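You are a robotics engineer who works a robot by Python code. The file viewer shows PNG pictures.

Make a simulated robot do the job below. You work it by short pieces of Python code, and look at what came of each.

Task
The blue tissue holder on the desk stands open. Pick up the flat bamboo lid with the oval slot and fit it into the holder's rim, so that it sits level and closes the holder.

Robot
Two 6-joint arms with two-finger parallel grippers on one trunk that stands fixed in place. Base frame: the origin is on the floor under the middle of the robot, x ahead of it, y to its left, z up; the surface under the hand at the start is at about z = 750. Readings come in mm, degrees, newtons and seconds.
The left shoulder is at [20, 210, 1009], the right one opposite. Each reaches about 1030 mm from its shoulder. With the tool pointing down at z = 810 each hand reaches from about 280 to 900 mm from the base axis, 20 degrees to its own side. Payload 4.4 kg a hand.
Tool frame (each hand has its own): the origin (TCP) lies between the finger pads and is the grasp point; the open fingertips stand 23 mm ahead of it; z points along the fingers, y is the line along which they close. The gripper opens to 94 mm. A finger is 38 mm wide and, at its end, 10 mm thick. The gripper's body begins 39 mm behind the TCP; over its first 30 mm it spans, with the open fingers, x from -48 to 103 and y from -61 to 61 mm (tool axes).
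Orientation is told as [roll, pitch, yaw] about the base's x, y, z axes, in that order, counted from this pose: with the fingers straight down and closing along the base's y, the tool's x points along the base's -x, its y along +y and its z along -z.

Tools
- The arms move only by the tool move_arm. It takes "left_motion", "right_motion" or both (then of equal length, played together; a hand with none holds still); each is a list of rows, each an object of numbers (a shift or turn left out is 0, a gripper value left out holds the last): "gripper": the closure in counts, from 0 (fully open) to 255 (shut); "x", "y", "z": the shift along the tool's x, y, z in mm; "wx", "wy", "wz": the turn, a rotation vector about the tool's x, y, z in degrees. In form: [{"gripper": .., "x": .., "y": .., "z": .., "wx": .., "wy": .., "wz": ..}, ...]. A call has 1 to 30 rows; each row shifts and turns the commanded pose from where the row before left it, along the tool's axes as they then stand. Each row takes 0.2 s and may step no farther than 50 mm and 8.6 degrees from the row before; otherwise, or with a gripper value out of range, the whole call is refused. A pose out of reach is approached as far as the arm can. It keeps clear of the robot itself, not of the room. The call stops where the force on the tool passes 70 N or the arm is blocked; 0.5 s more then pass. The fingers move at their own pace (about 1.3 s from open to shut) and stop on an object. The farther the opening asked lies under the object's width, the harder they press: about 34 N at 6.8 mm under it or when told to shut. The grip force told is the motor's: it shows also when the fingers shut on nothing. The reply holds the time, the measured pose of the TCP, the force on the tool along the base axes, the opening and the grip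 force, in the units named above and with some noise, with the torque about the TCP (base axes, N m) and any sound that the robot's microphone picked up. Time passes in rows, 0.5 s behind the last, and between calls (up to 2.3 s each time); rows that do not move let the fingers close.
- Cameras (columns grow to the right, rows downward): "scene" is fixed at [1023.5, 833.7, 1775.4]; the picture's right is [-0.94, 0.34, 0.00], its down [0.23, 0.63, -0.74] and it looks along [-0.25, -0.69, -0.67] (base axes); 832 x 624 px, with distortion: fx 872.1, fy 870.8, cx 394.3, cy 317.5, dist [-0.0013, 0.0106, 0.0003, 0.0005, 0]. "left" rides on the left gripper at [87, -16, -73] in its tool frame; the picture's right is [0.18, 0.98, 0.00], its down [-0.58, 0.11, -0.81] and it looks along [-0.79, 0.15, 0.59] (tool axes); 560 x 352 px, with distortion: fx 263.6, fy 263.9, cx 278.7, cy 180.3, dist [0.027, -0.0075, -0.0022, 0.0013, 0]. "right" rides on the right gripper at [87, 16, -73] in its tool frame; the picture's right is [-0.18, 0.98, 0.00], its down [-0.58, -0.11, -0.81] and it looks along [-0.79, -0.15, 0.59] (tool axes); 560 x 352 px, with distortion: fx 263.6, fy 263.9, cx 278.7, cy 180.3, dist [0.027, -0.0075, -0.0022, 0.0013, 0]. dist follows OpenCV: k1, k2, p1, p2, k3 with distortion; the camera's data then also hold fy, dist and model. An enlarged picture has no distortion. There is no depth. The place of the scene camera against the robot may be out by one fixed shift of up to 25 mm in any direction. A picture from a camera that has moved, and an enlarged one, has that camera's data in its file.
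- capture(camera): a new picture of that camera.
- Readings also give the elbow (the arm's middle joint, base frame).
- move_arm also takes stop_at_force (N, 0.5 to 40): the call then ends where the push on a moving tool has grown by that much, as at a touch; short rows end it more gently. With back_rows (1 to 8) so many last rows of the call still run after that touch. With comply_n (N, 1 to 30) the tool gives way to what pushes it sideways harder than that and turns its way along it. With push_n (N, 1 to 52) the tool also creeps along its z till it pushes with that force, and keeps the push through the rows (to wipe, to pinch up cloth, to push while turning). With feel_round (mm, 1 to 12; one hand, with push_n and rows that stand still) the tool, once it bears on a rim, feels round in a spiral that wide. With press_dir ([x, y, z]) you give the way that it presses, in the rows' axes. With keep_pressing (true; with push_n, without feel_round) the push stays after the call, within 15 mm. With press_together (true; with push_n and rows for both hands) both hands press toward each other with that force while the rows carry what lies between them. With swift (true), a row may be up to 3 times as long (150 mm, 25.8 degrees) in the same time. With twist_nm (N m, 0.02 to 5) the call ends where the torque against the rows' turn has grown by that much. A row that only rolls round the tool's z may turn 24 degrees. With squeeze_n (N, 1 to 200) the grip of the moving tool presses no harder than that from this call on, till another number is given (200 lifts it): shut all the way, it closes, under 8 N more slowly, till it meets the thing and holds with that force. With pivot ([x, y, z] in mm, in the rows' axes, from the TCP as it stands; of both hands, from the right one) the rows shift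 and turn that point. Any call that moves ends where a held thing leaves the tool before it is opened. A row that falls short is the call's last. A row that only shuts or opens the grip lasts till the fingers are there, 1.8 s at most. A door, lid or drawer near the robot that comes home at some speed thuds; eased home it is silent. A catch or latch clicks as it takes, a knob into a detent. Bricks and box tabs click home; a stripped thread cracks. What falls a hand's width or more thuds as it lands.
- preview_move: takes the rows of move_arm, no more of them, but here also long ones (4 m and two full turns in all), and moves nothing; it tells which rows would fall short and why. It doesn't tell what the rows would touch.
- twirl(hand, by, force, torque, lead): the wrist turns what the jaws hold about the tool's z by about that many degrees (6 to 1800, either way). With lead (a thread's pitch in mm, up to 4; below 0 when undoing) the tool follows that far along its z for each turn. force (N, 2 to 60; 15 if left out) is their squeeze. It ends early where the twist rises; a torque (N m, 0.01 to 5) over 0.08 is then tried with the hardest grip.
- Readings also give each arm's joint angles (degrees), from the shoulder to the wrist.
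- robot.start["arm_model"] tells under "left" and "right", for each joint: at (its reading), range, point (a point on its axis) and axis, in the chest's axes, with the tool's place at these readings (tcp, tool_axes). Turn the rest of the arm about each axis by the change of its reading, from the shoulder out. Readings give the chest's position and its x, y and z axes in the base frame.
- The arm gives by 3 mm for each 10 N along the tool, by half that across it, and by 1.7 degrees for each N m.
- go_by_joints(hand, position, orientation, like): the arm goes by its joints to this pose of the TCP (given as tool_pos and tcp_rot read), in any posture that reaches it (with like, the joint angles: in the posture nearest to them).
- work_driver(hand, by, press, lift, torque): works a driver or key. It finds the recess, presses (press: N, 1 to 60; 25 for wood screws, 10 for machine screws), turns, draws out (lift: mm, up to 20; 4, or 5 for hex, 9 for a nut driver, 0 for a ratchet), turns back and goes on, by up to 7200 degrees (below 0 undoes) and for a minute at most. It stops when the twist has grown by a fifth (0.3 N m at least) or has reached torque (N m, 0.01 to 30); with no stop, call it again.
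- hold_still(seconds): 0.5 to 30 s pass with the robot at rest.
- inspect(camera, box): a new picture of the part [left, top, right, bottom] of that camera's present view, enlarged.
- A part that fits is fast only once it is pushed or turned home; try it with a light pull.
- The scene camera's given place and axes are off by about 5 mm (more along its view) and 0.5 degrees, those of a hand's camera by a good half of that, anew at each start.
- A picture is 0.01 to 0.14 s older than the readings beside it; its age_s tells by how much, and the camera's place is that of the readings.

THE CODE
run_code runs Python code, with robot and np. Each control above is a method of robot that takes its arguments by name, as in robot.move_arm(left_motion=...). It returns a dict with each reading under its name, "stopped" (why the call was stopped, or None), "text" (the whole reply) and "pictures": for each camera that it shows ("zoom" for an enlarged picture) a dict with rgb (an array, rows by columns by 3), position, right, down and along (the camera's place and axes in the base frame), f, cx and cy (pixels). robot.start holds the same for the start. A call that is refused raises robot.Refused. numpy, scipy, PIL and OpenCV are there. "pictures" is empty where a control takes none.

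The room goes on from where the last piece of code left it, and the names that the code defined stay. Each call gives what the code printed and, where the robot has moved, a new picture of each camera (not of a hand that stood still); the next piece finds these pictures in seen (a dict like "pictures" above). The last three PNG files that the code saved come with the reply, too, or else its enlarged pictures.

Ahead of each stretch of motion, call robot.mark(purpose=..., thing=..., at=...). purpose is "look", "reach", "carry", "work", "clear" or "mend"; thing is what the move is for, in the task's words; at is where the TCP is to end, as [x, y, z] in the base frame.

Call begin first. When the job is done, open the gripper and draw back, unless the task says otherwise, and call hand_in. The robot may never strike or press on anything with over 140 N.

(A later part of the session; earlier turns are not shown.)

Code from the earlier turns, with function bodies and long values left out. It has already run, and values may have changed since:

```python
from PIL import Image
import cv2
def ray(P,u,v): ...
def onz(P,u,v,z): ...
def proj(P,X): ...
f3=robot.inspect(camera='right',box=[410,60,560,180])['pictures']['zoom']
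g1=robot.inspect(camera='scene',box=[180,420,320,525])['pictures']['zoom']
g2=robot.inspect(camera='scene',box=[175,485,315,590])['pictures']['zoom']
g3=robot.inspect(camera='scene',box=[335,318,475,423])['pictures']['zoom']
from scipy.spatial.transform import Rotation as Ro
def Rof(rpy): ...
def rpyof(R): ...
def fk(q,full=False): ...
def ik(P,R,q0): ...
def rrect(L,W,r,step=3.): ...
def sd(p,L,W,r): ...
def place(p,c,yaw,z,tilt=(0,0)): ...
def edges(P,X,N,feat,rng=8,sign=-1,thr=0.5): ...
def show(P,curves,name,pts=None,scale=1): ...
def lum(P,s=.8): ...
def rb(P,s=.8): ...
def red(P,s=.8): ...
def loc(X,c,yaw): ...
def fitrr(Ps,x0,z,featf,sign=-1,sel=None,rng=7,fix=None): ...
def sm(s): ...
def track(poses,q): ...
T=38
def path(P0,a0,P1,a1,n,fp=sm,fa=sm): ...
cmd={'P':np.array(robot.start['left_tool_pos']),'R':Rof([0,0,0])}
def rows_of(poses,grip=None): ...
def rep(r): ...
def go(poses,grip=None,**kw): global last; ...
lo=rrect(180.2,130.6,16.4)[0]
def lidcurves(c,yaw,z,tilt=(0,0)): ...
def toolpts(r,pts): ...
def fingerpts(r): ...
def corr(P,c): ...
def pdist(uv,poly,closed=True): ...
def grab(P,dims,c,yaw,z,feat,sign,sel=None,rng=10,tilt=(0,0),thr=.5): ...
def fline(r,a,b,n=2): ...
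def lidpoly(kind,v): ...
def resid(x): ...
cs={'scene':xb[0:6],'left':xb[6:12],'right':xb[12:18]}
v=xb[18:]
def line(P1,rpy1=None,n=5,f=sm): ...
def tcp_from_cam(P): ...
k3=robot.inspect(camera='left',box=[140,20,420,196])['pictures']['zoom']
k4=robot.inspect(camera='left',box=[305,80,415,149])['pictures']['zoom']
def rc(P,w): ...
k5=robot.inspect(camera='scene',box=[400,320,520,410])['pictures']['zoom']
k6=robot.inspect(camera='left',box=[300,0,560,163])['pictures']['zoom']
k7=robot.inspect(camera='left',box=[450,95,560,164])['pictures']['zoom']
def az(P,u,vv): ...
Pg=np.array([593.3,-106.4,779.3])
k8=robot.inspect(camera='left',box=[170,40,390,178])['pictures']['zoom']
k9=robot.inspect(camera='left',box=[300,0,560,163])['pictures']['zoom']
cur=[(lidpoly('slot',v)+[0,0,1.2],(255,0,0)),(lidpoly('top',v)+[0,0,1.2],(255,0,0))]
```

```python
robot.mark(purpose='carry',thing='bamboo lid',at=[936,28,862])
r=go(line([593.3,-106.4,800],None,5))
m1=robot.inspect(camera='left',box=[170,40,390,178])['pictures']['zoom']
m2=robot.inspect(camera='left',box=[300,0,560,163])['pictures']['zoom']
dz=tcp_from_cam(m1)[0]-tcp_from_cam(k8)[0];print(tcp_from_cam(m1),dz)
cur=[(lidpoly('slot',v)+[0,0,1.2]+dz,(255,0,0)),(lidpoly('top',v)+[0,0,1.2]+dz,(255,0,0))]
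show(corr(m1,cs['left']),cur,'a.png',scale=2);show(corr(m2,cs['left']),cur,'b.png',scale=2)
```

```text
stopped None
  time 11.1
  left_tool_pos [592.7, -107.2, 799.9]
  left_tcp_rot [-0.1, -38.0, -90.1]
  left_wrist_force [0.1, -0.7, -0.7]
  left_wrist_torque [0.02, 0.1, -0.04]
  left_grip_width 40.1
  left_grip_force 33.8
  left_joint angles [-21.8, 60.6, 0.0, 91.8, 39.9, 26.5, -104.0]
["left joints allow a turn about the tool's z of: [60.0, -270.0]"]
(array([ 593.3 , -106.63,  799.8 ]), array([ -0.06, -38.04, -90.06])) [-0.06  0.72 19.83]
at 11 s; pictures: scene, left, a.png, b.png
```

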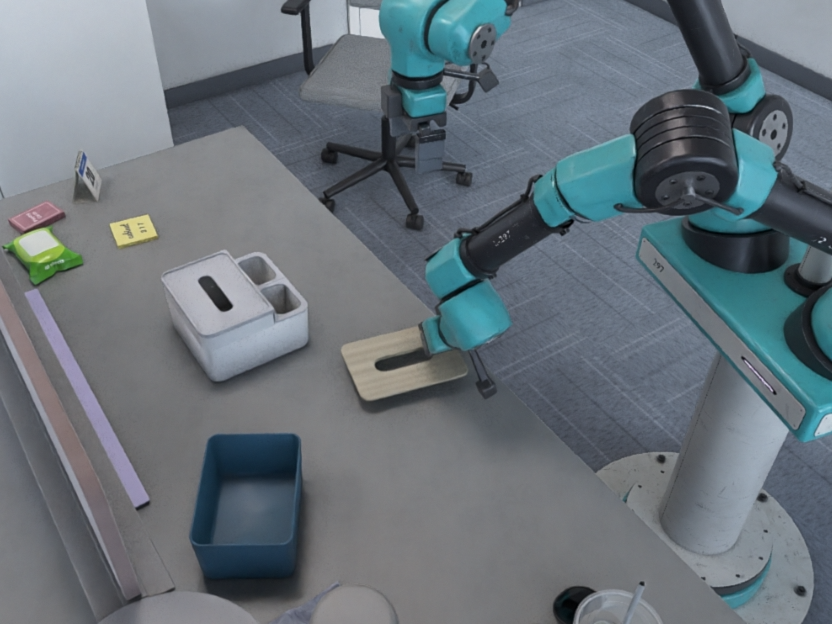

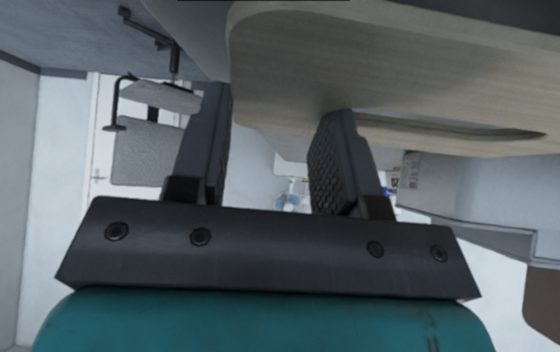

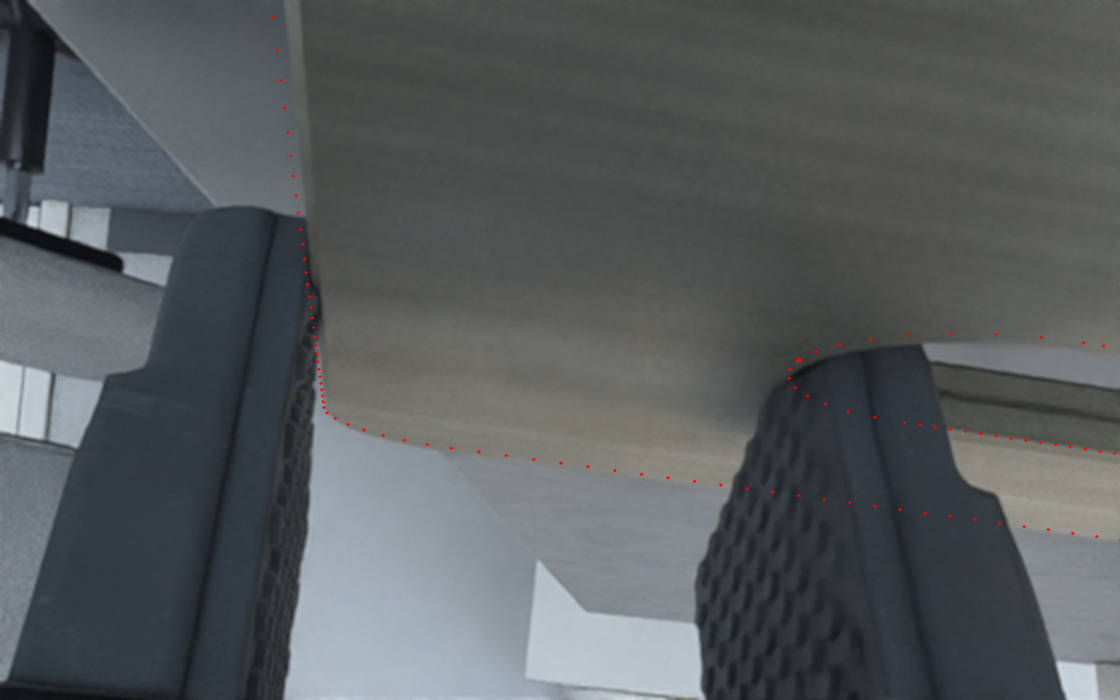

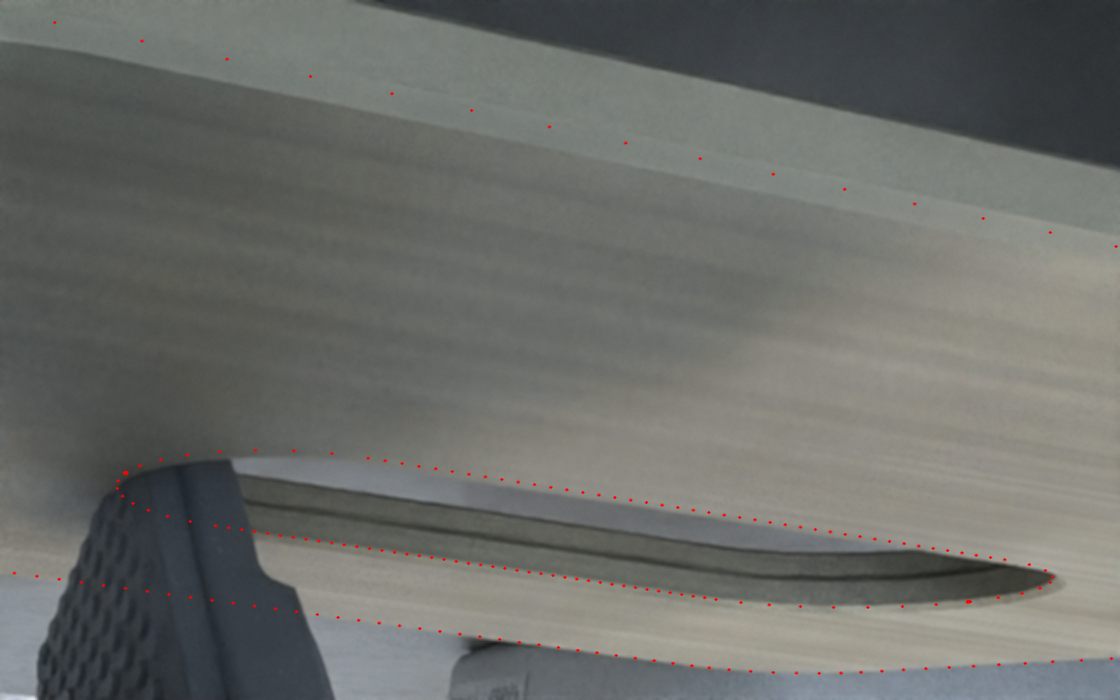

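```python
G1,G2=corr(g1,cs['scene']),corr(g2,cs['scene'])
for z in (825,830,835,840):
    c0=onz(G1,*proj(g1,np.array([967.45,105.37,828]))[0],z)
    k=(G1['position'][2]-z)/(1775.4-828)
    h=fitrr([G1,G2],[c0[0],c0[1],71.2,181.5*k,130.7*k,16],z,red,sign=1,sel=lambda p,n:(n[:,0]<-.1)&(n[:,1]<.5)|(n[:,1]<-.9))[0]
    Q=corr(f3,cs['right'])
    pts=np.array([onz(Q,*u,z) for u in [(250,158),(350,170),(450,182),(476,193),(440,234),(390,270)]])
    print(z,h,sd(loc(pts,h[:2],h[2]),*h[3:]))
print(G1['position'])
f4=robot.inspect(camera='right',box=[460,100,550,157])['pictures']['zoom']
n1=robot.inspect(camera='scene',box=[335,310,475,415])['pictures']['zoom']
show(corr(n1,cs['scene']),[(lidpoly('slot',v)+[0,0,20.5],(255,0,0)),(lidpoly('top',v)+[0,0,20.5],(255,0,0))],'a.png',scale=1.5)
Image.fromarray(cv2.resize(f4['rgb'],None,fx=2,fy=2,interpolation=cv2.INTER_CUBIC)).save('b.png')
```

```text
825 [958.11  91.95  71.17 181.37 130.81  16.07] [-5.76 -5.6  -3.63 14.66 23.4  19.75]
830 [958.4   95.76  71.17 180.44 130.07  15.99] [-2.8  -2.64 -2.48  5.62 13.14  9.53]
835 [958.6   99.56  71.17 179.44 129.5   15.93] [-0.01  0.15  0.31 -1.28  2.94 -0.62]
840 [958.91 103.32  71.17 178.45 128.68  15.76] [  3.63   3.18   3.34  -2.08  -7.27 -10.77]
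[1007.28  816.59 1777.89]
at 11 s; pictures: a.png, b.png
```

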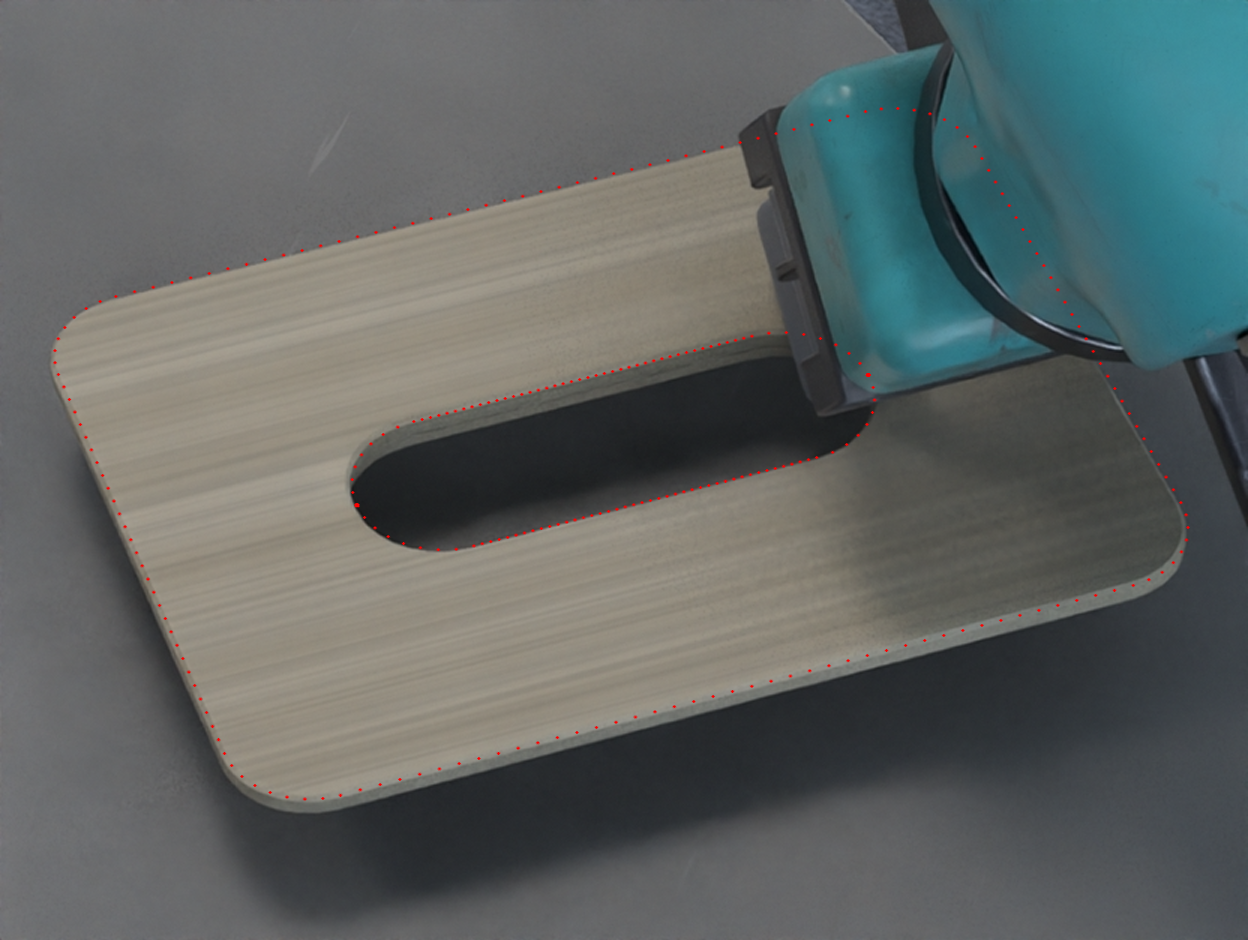

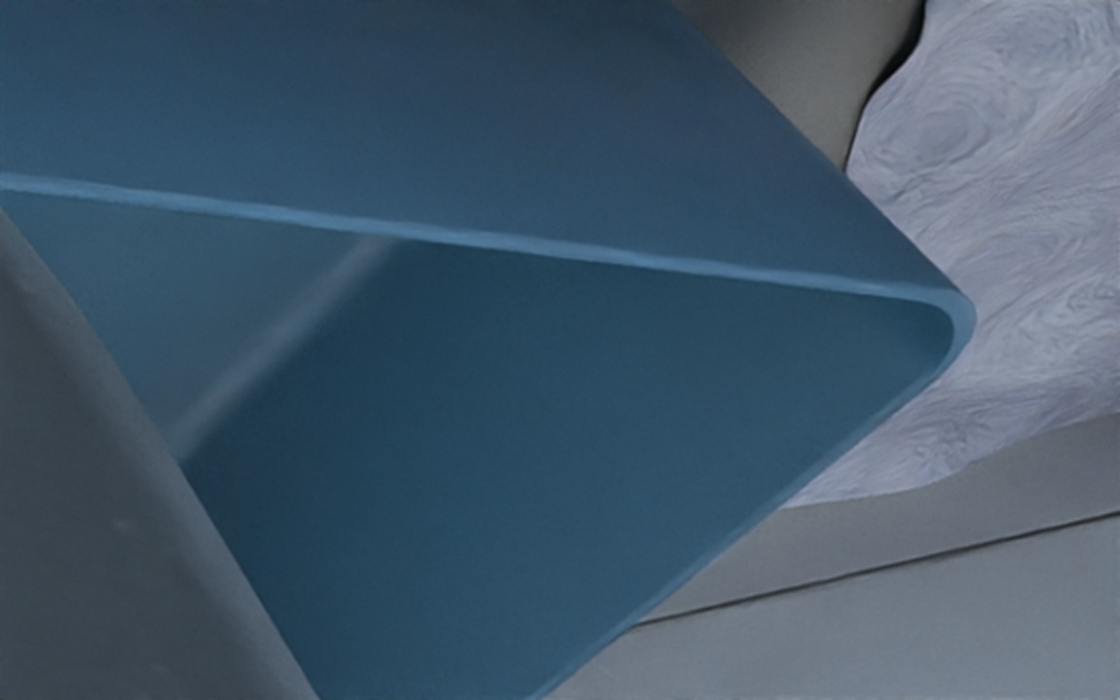

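```python
S0=corr(robot.start['pictures']['scene'],cs['scene'])
print('white box',onz(S0,308,345,749),onz(S0,215,382,749),onz(S0,307,305,830))
P0=cmd['P'].copy();P1=np.array([936,33.3,885.])
poses=[]
for s in np.linspace(0,1,27)[1:]:
    a=sm(np.clip((s-.04)/.96,0,1));P=P0+(P1-P0)*a
    P[2]=P0[2]+(905-P0[2])*sm(min(1,s/.5))+(P1[2]-905)*sm(np.clip((s-.7)/.3,0,1))
    poses.append((P,Rof([0,-T,-90.2+(71.4)*a])))
print(robot.preview_move(left_motion=rows_of(poses))['text'])
r=go(poses)
o1=robot.inspect(camera='scene',box=[175,395,335,595])['pictures']['zoom']
o2=robot.inspect(camera='left',box=[170,0,560,245])['pictures']['zoom']
print(tcp_from_cam(o2))
```

```text
white box [ 794.83 -215.39  749.  ] [ 958.46 -183.99  749.  ] [ 788.27 -224.26  830.  ]
every row is in reach
stopped stopped in row 10 (left hand): the held thing left the tool; the commanded pose is now the measured one
  time 13.4
  left_tool_pos [656.8, -81.6, 868.2]
  left_tcp_rot [0.1, -37.9, -77.2]
  left_wrist_force [0.0, 0.7, 0.2]
  left_wrist_torque [-0.05, 0.0, 0.0]
  left_grip_width 0.0
  left_grip_force 24.5
  left_joint angles [-21.3, 55.5, 0.0, 88.0, 30.7, 25.8, -83.9]
["left joints allow a turn about the tool's z of: [90.0, -250.0]", 'stopped in row 10 (left hand): the held thing left the tool; the commanded pose is now the measured one']
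(array([657.17, -82.42, 868.85]), array([  0.13, -37.94, -77.27]))
at 13 s; pictures: scene, left, 042_zoom.png, 043_zoom.png
```

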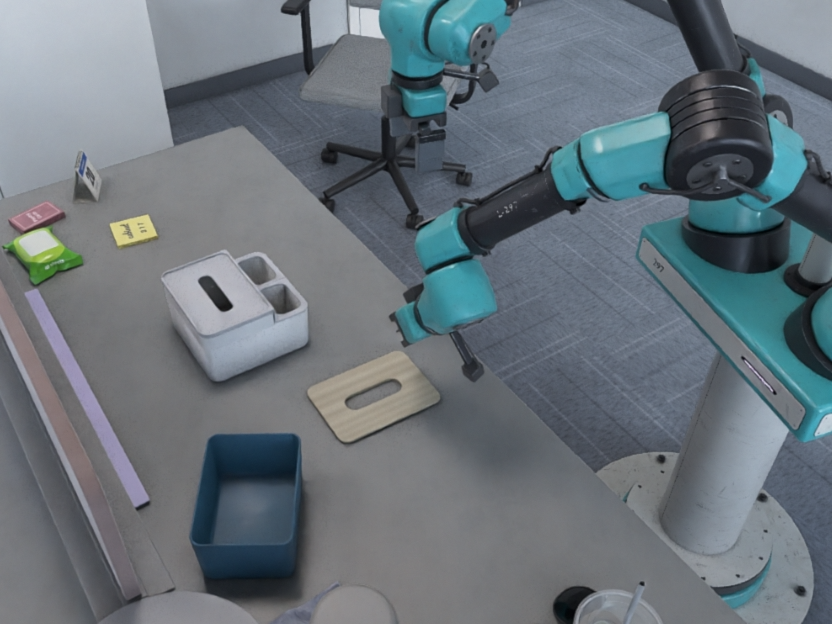

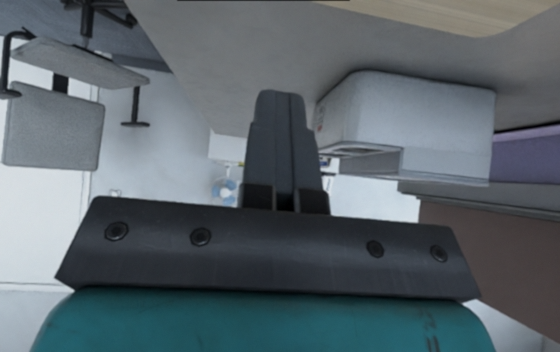

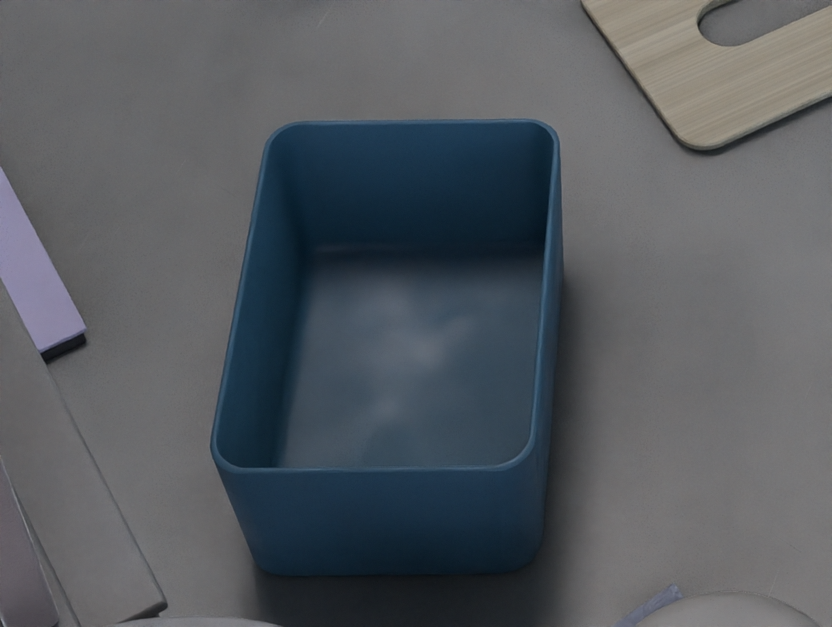

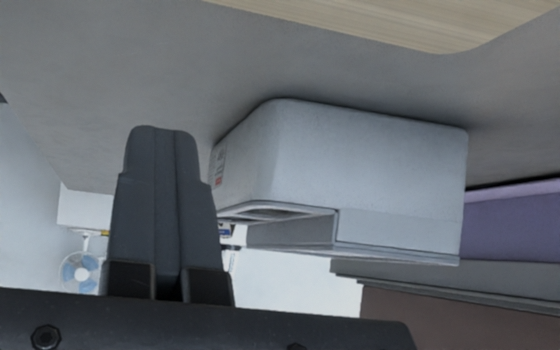

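```python
p1_=robot.inspect(camera='scene',box=[300,340,450,452])['pictures']['zoom']
Pz=corr(p1_,cs['scene'])
e1,e2=onz(S0,345.5,403,754),onz(S0,401,385,754);c0=(e1+e2)/2;y0=np.degrees(np.arctan2(*(e1-e2)[1::-1]));print(c0,y0)
sl=fitrr([Pz],[c0[0],c0[1],y0,98,33,16.3],753.7,red,sign=1,rng=12);print(sl)
ld=fitrr([Pz],[*sl[0][:3],180,130.6,16.3],753.7,red,rng=8);print(ld)
print('before',fitrr([corr(g3,cs['scene'])],[663,-107.2,-.1,180,130.6,16.3],753.7,red))
x=ld[0];show(Pz,lidcurves(x[:2],x[2],753.7),'a.png',scale=1.5)
cmd['P'],cmd['R']=np.array([657,-82,868.5]),Rof([0.1,-37.9,-77.2])
HC=np.array([958.6,99.6]);HY=71.2;HZ=835.
ul=np.array([np.cos(np.radians(HY)),np.sin(np.radians(HY)),0]);un=np.array([ul[1],-ul[0],0]);uz=np.array([0,0,1.])
def Rt(t): return Ro.from_rotvec(-ul*np.radians(t)).as_matrix()@Rof([0,0,HY])
print(Rt(10))
qn=[-14,80,0,30,-20,70,70]
for t,d in ((0,57),(4,44),(5,42),(6,38),(6,40),(8,32),(18,0),(20,0),(25,0)):
    edge=np.r_[HC,HZ+6.5]-un*(65.3+d)-ul*8
    R=Rt(t);P=edge-R@[0,24,18]
    q,e=ik(P,R,qn);print(t,d,P,q,round(e,1),robot.preview_move(left_motion=rows_of([(np.array([720,-10,900.]),Rof([0,0,12])),(P+[0,0,15],R),(P,R)]))['text'])
```

```text
[727.93 -69.07 754.  ] 4.029613584491885
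(array([728.14, -69.49,  11.2 ,  97.97,  33.09,  16.27]), np.float64(0.002247428130370821), 172)
(array([728.05, -68.43,  11.27, 180.12, 132.67,  16.9 ]), np.float64(0.07771564536045084), 172)
before (array([ 663.16, -105.89,   -0.19,  180.29,  132.79,   16.71]), np.float64(0.08568482927922005), 171)
[[-0.32 -0.93  0.16]
 [-0.95  0.32 -0.06]
 [ 0.   -0.17 -0.98]]
0 57 [862.97 123.71 859.5 ] [-10.6   83.8    0.    18.12 -19.88  82.4   85.21] 0.0 every row is in reach
4 44 [874.03 119.94 861.13] [-10.63  82.79   0.    20.17 -19.61  77.45  85.54] 0.0 every row is in reach
5 42 [875.59 119.41 861.52] [-10.62  81.34   0.    23.39 -19.68  74.77  86.13] 0.0 every row is in reach
6 38 [879.05 118.23 861.91] [-10.63  81.86   0.    22.2  -19.55  74.41  85.88] 0.0 every row is in reach
6 40 [877.15 118.88 861.91] [-10.61  80.3    0.    25.7  -19.74  72.58  86.54] 0.0 every row is in reach
8 32 [884.04 116.53 862.66] [-10.63  81.14   0.    23.8  -19.49  71.59  86.14] 0.0 every row is in reach
18 0 [910.55 107.51 866.04] [-10.54  79.97   0.    26.82 -19.05  59.83  86.44] 0.0 every row is in reach
20 0 [909.73 107.79 866.62] [-10.43  76.97   0.    33.81 -19.76  54.04  87.83] 0.0 every row is in reach
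25 0 [907.6  108.51 867.96] [-10.12  72.37   0.    44.93 -21.6   42.84  90.49] 0.0 every row is in reach
at 13 s; pictures: scene, a.png
```

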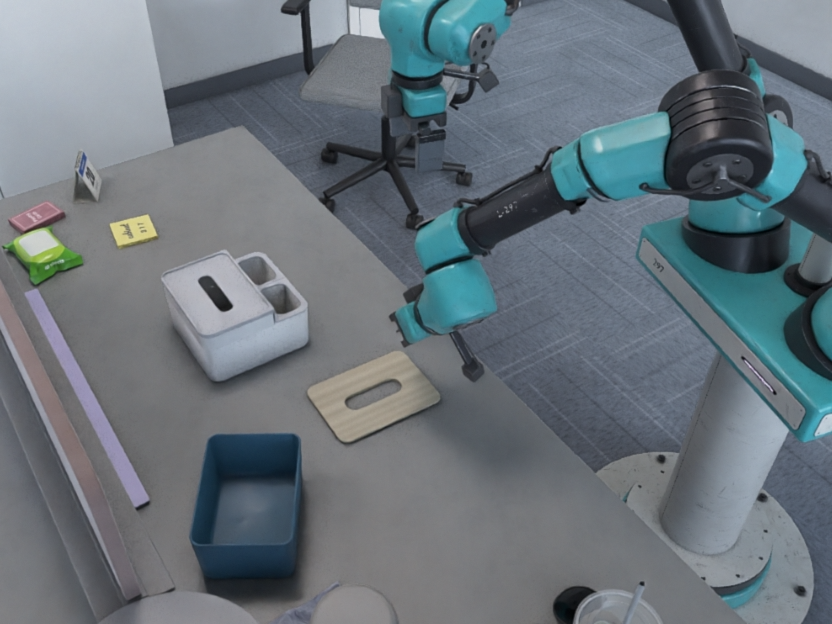

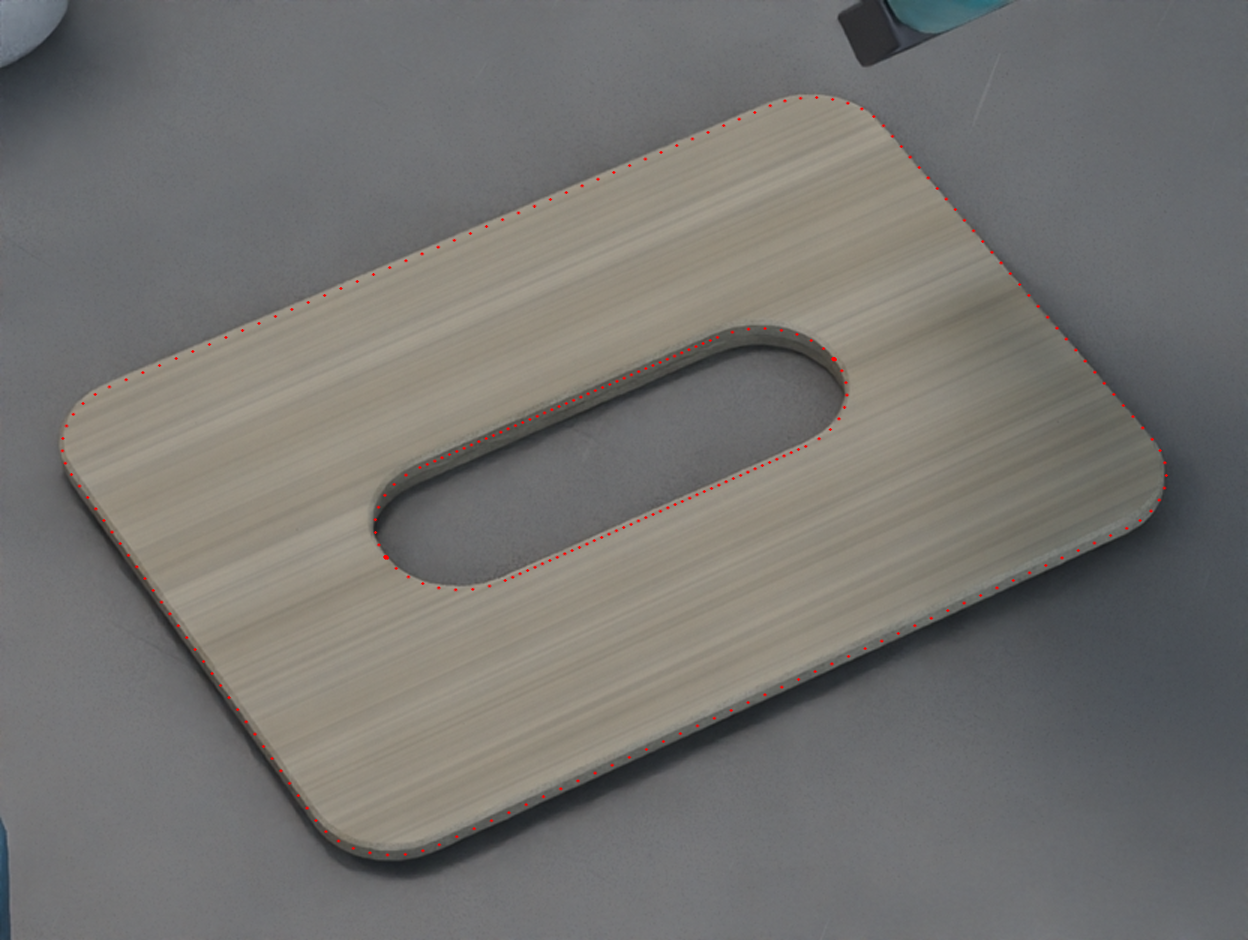

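```python
LC=np.array([728.1,-69.6]);LY=11.25
vy=np.array([-np.sin(np.radians(LY)),np.cos(np.radians(LY))])
G=LC+41*vy;print(G)
robot.mark(purpose='mend',thing='bamboo lid',at=[float(G[0]),float(G[1]),773])
P0=cmd['P'].copy();a0=np.array([0.1,-37.9,-77.2]);a1=np.array([0,0,LY]);poses=[]
for s in np.linspace(0,1,19)[1:]:
    a=sm(s);P=P0+(np.r_[G,790]-P0)*a;P[2]=P0[2]+(790-P0[2])*sm(s**1.5)
    poses.append((P,Rof(a0+(a1-a0)*a)))
rw=rows_of(poses);print(max(np.linalg.norm([q['wx'],q['wy'],q['wz']]) for q in rw))
print(robot.preview_move(left_motion=rw)['text'])
r=go(poses,grip=68)
q1=robot.inspect(camera='left',box=[130,0,430,189])['pictures']['zoom']
print(tcp_from_cam(q1))
show(corr(q1,cs['left']),lidcurves(LC,LY,754.5)+[(fingerpts(rc(q1,r['left_grip_width'])),(0,255,0))],'a.png',scale=2)
```

```text
[720.1  -29.39]
7.982870954575988
every row is in reach
stopped None
  time 17.5
  left_tool_pos [717.5, -27.5, 790.3]
  left_tcp_rot [-0.1, 0.1, 11.3]
  left_wrist_force [0.5, -0.4, 0.3]
  left_wrist_torque [0.0, 0.03, 0.03]
  left_grip_width 69.3
  left_grip_force 0.1
  left_joint angles [-21.6, 68.2, 0.0, 75.5, -25.6, 46.9, 52.3]
["left joints allow a turn about the tool's z of: [220.0, -120.0]"]
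(array([720.15, -29.98, 790.01]), array([-0.21,  0.15, 11.29]))
at 18 s; pictures: scene, left, a.png
```

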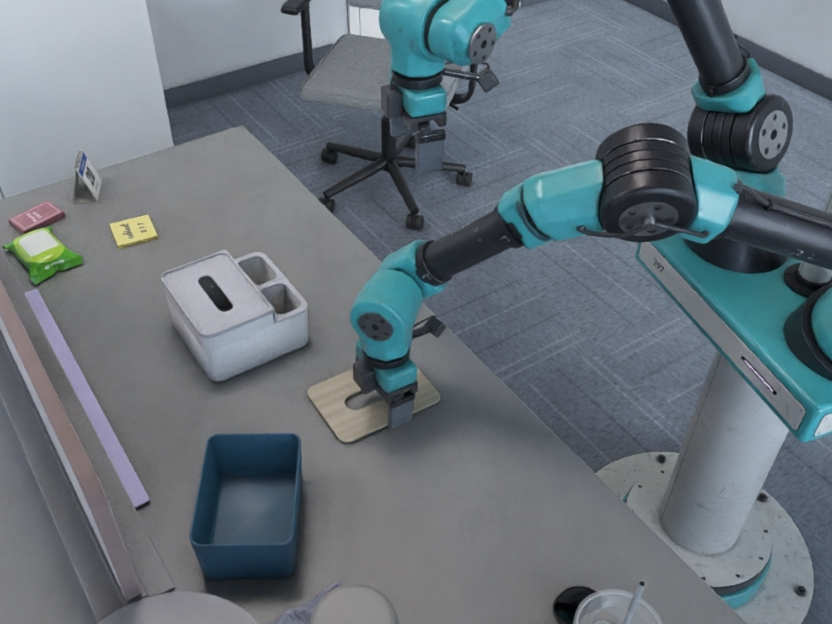

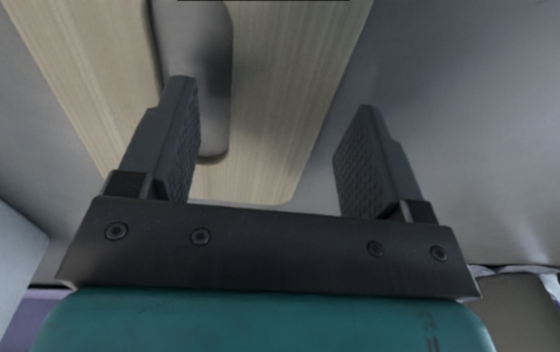

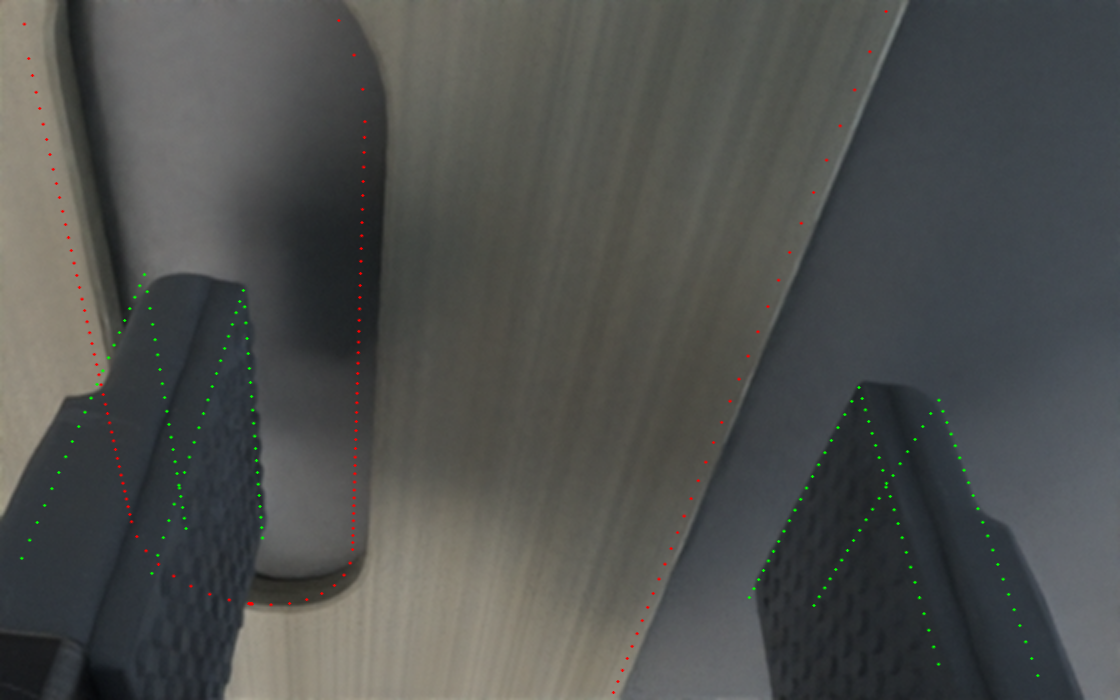

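```python
Q=corr(q1,cs['left'])
for z in (754,755,756):
    pts=np.array([onz(Q,u/2,w_/2,z) for u,w_ in [(386,130),(378,350),(367,540),(903,15),(770,340),(632,670),(62,60),(95,270),(290,606)]])
    print(z,loc(pts,LC,LY).T)
G2_=G+2.1*vy
poses=line([*G2_,777],[0,0,LY],3)+[(np.r_[G2_,z],Rof([0,0,LY])) for z in (775.5,774.5,773.7,773,772.3,771.6,771)]
r=go(poses,stop_at_force=2.5)
q2=robot.inspect(camera='left',box=[130,0,430,189])['pictures']['zoom']
print(tcp_from_cam(q2))
Image.fromarray(cv2.resize(q2['rgb'],None,fx=2,fy=2,interpolation=cv2.INTER_CUBIC)).save('a.png')
```

```text
754 [[-31.93  -4.36  30.86 -51.93 -14.9   56.28 -32.86  -9.42  49.27]
 [ 18.76  19.04  18.76  67.35  67.56  67.42 -13.39 -14.36   6.54]]
755 [[-32.42  -5.1   29.79 -52.23 -15.54  54.97 -33.33 -10.12  48.03]
 [ 18.84  19.11  18.84  66.98  67.19  67.05 -13.01 -13.97   6.73]]
756 [[-32.91  -5.84  28.72 -52.53 -16.19  53.67 -33.81 -10.82  46.79]
 [ 18.92  19.19  18.92  66.61  66.81  66.67 -12.63 -13.58   6.93]]
stopped stopped in row 9 (left hand): the force on the tool changed by as much as was asked; the commanded pose now lies on the row's line, as far along as the tool got
  time 20.0
  left_tool_pos [719.1, -26.3, 773.6]
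  left_tcp_rot [-0.1, 0.0, 11.2]
  left_wrist_force [-0.6, 0.6, 0.5]
  left_wrist_torque [0.02, 0.03, 0.03]
  left_grip_width 69.3
  left_grip_force 0.0
  left_joint angles [-21.0, 69.4, 0.0, 75.6, -26.4, 45.6, 52.6]
["left joints allow a turn about the tool's z of: [220.0, -120.0]", "stopped in row 9 (left hand): the force on the tool changed by as much as was asked; the commanded pose now lies on the row's line, as far along as the tool got"]
(array([718.1 , -28.63, 772.66]), array([-0.09,  0.07, 11.13]))
at 20 s; pictures: scene, left, a.png
```

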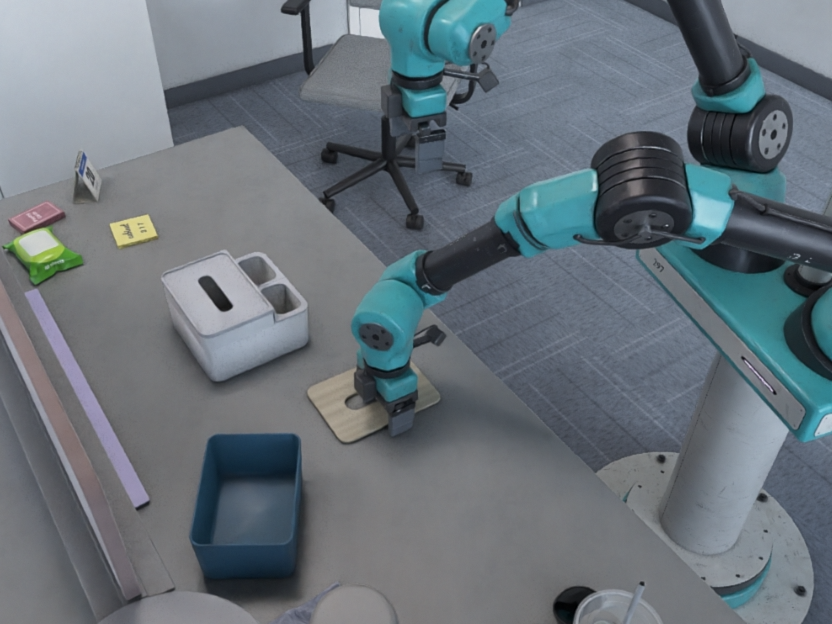

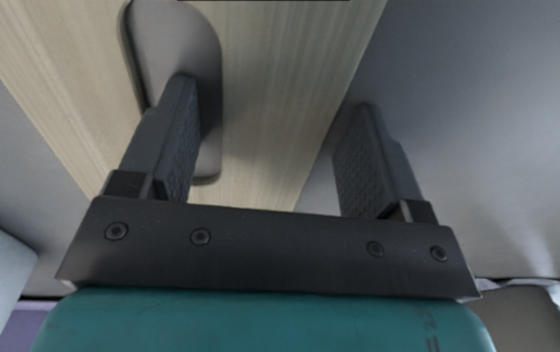

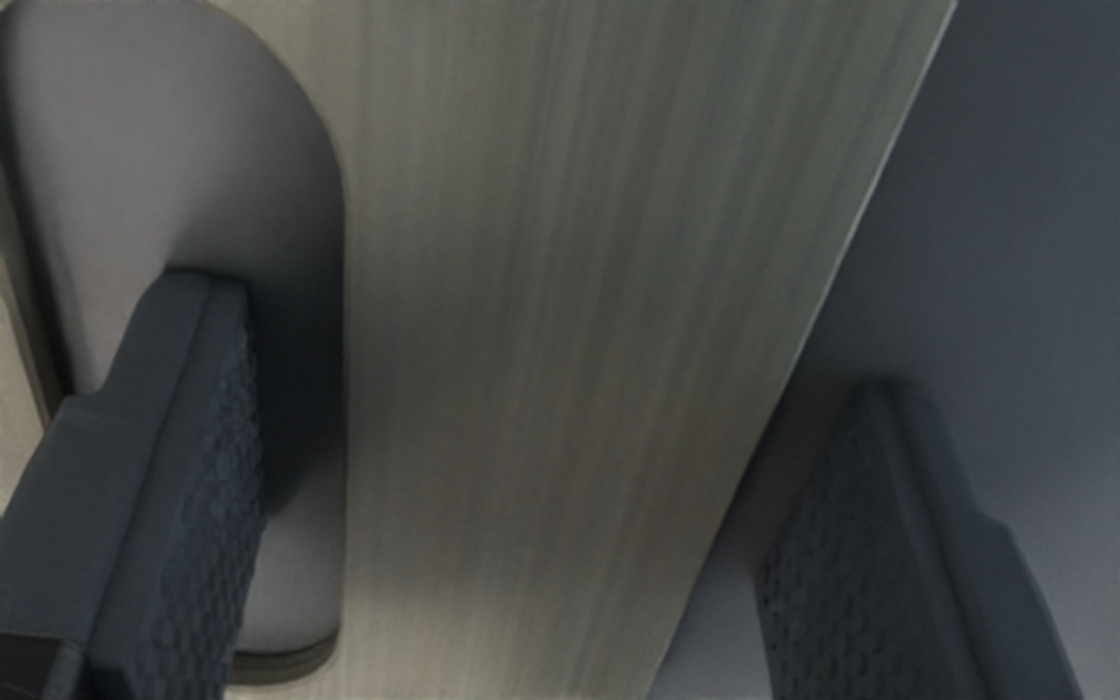

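```python
cmd['P'],cmd['R']=np.r_[G2_,772.8],Rof([0,0,LY])
r=go([(np.r_[G2_,773.0],cmd['R'])]*4,grip=255,squeeze_n=25)
q3=robot.inspect(camera='left',box=[30,0,400,233])['pictures']['zoom']
print(tcp_from_cam(q3))
Image.fromarray(cv2.resize(q3['rgb'],None,fx=2,fy=2,interpolation=cv2.INTER_CUBIC)).save('a.png')
q4=robot.inspect(camera='scene',box=[300,340,450,452])['pictures']['zoom']
Image.fromarray(q4['rgb']).save('b.png')
```

```text
stopped None
  time 21.7
  left_tool_pos [718.4, -26.8, 774.0]
  left_tcp_rot [-0.1, 0.0, 11.2]
  left_wrist_force [-1.1, -0.3, 0.4]
  left_wrist_torque [-0.18, 0.05, -0.08]
  left_grip_width 47.7
  left_grip_force 20.3
  left_joint angles [-21.1, 69.4, 0.0, 75.6, -26.5, 45.6, 52.7]
["left joints allow a turn about the tool's z of: [220.0, -120.0]"]
(array([719.58, -28.56, 773.54]), array([-0.14,  0.01, 11.15]))
at 22 s; pictures: scene, left, a.png, b.png
```

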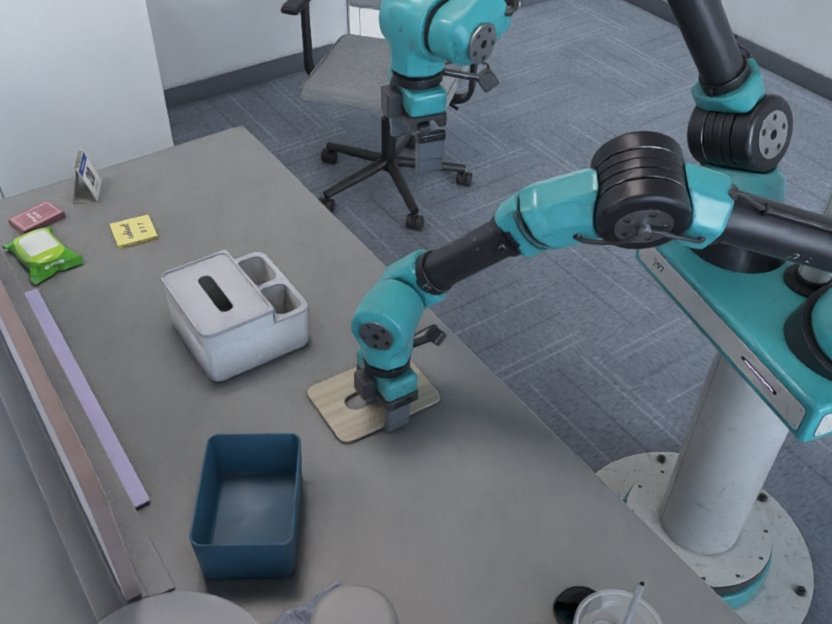

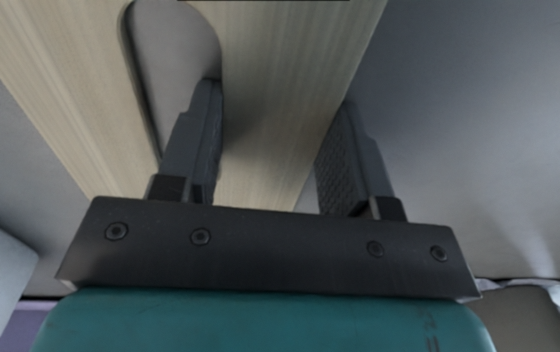

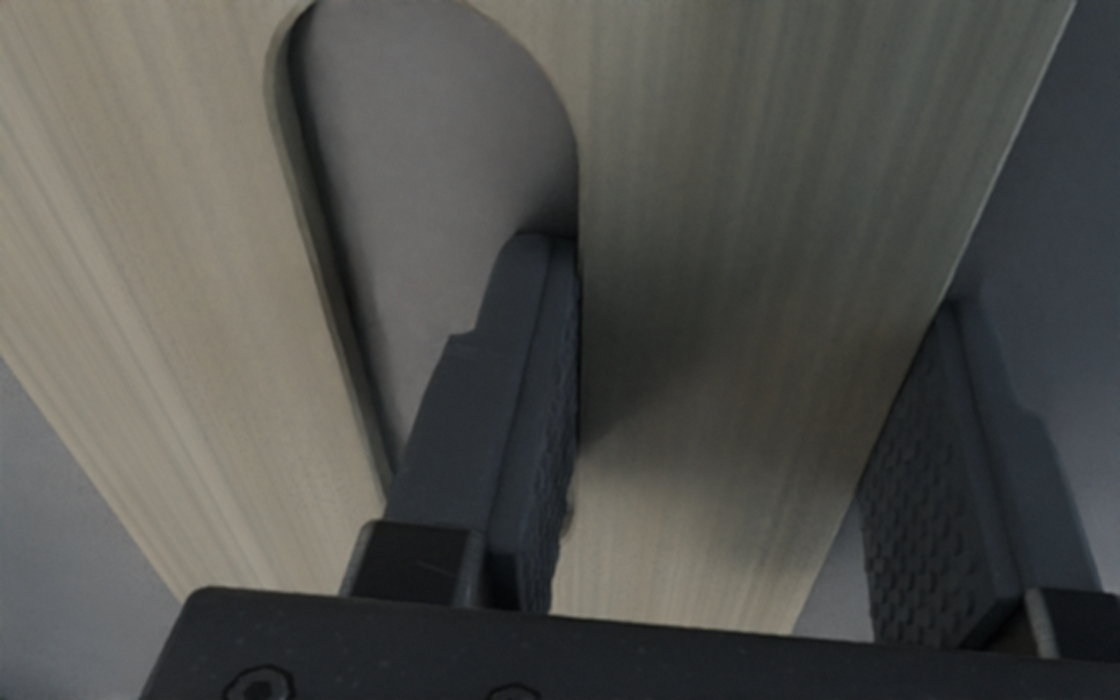

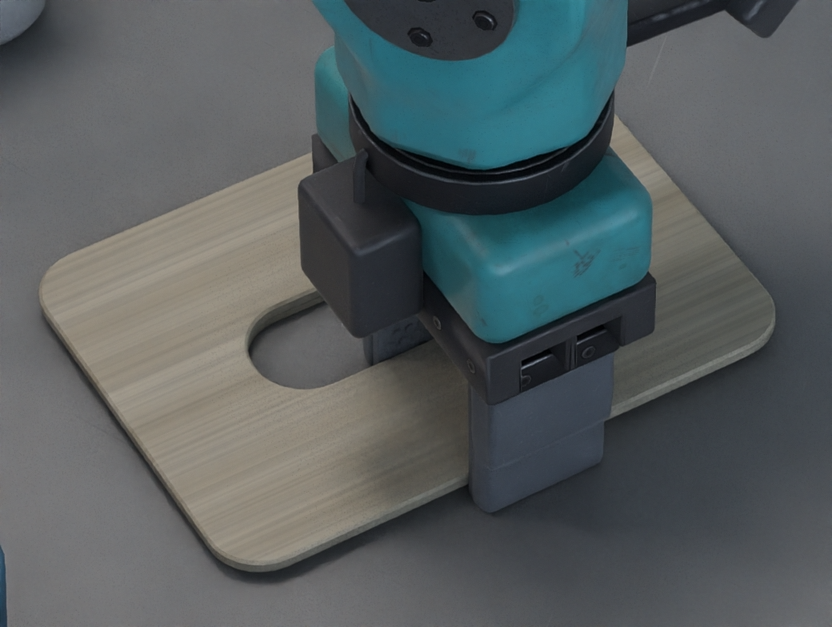

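```python
def pose_for(t,d,h,e=0.,HCx=None):
    hc=HC if HCx is None else HCx
    # near top edge of the lid, d short of the rim's near side; h = lift over first touch
    edge=np.r_[hc,HZ+6.3-d*np.tan(np.radians(t))+h]-un*(65.2+d)+ul*e
    R=Rt(t);return edge-R@[0,24.3,17.3],R
Ph,Rh=pose_for(6,41,18);print(Ph,rpyof(Rh))
P0=cmd['P'].copy();poses=[];mind=1e9
for s in np.linspace(0,1,29)[1:]:
    a=sm(np.clip((s-.17)/.83,0,1));P=P0+(Ph-P0)*a
    P[2]=P0[2]+(892-P0[2])*sm(min(1,s/.5))+(Ph[2]-892)*sm(np.clip((s-.72)/.28,0,1))
    yaw=LY+(HY-LY)*a;R=Rof([0,0,yaw]);R=Ro.from_rotvec(R[:,0]*np.radians(6*sm(np.clip((s-.45)/.5,0,1)))).as_matrix()@R
    poses.append((P,R))
    X=P+(np.c_[lo,np.full(len(lo),23.5)]+[0,-41,0])@R.T
    dd=sd(loc(X,HC,HY),180,130,16);print(round(s,2),round(dd.min()),round(X[:,2].min()-HZ),end=' | ')
print(np.degrees(Ro.from_matrix(poses[-1][1].T@Rh).magnitude()))
pv=robot.preview_move(left_motion=rows_of(poses))['text'];print(pv)
print(track(poses[::3]+poses[-1:],last['left_joint angles']))
```

```text
[879.23 126.62 874.74] [-6.   0.  71.2]
0.04 78 -84 | 0.07 78 -79 | 0.11 78 -71 | 0.14 78 -62 | 0.18 78 -51 | 0.21 76 -39 | 0.25 72 -26 | 0.29 66 -13 | 0.32 59 -1 | 0.36 51 10 | 0.39 41 19 | 0.43 29 27 | 0.46 15 32 | 0.5 0 33 | 0.54 -17 33 | 0.57 -29 33 | 0.61 -44 33 | 0.64 -58 33 | 0.68 -64 32 | 0.71 -64 32 | 0.75 -65 31 | 0.79 -56 29 | 0.82 -54 26 | 0.86 -50 23 | 0.89 -47 20 | 0.93 -44 17 | 0.96 -41 15 | 1.0 -41 14 | 0.0
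every row is in reach
[[-21.16  69.48   0.    75.13 -26.37  46.05  52.64   0.  ]
 [-21.75  67.74   0.    75.35 -25.56  47.57  52.15   0.  ]
 [-22.3   65.23   0.    74.55 -24.2   50.72  52.29   0.  ]
 [-21.69  63.63   0.    70.84 -22.77  55.42  55.37   0.  ]
 [-19.96  64.     0.    64.67 -21.77  60.28  60.85   0.  ]
 [-17.34  66.28   0.    57.22 -20.92  63.51  67.56   0.  ]
 [-14.76  69.16   0.    48.74 -20.09  66.23  74.43   0.  ]
 [-12.6   72.75   0.    39.52 -19.67  68.92  80.52   0.  ]
 [-11.01  77.17   0.    29.97 -19.59  71.87  84.52   0.  ]
 [-10.4   80.78   0.    22.32 -19.46  75.24  85.33   0.  ]
 [-10.4   80.78   0.    22.32 -19.46  75.24  85.33   0.  ]]
at 22 s; pictures: scene
```

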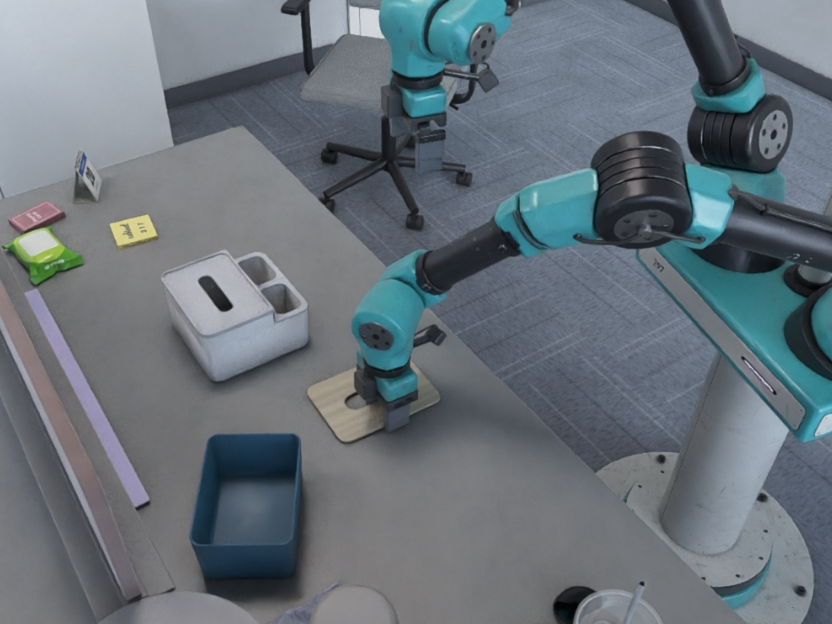

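```python
robot.mark(purpose='carry',thing='bamboo lid',at=[879,127,857])
r=go(line(cmd['P']+[0,0,15],None,4))
q5=robot.inspect(camera='left',box=[30,0,400,233])['pictures']['zoom']
a_=q3['rgb'].astype(np.uint8);b_=q5['rgb'].astype(np.uint8)
e=cv2.Canny(cv2.GaussianBlur(a_,(3,3),0),30,70);im=cv2.resize(b_,None,fx=2,fy=2,interpolation=cv2.INTER_CUBIC)
for y_,x_ in zip(*np.nonzero(e)):
    if (x_+y_)%3==0: im[2*y_:2*y_+2,2*x_:2*x_+2]=(255,0,0)
Image.fromarray(im).save('a.png')
```

```text
stopped None
  time 22.8
  left_tool_pos [719.3, -26.1, 788.0]
  left_tcp_rot [-0.1, 0.0, 11.2]
  left_wrist_force [0.1, 0.2, -1.0]
  left_wrist_torque [0.04, 0.05, -0.02]
  left_grip_width 47.7
  left_grip_force 20.5
  left_joint angles [-21.5, 68.2, 0.0, 75.6, -25.9, 46.7, 52.3]
["left joints allow a turn about the tool's z of: [220.0, -120.0]"]
at 23 s; pictures: scene, left, a.png
```

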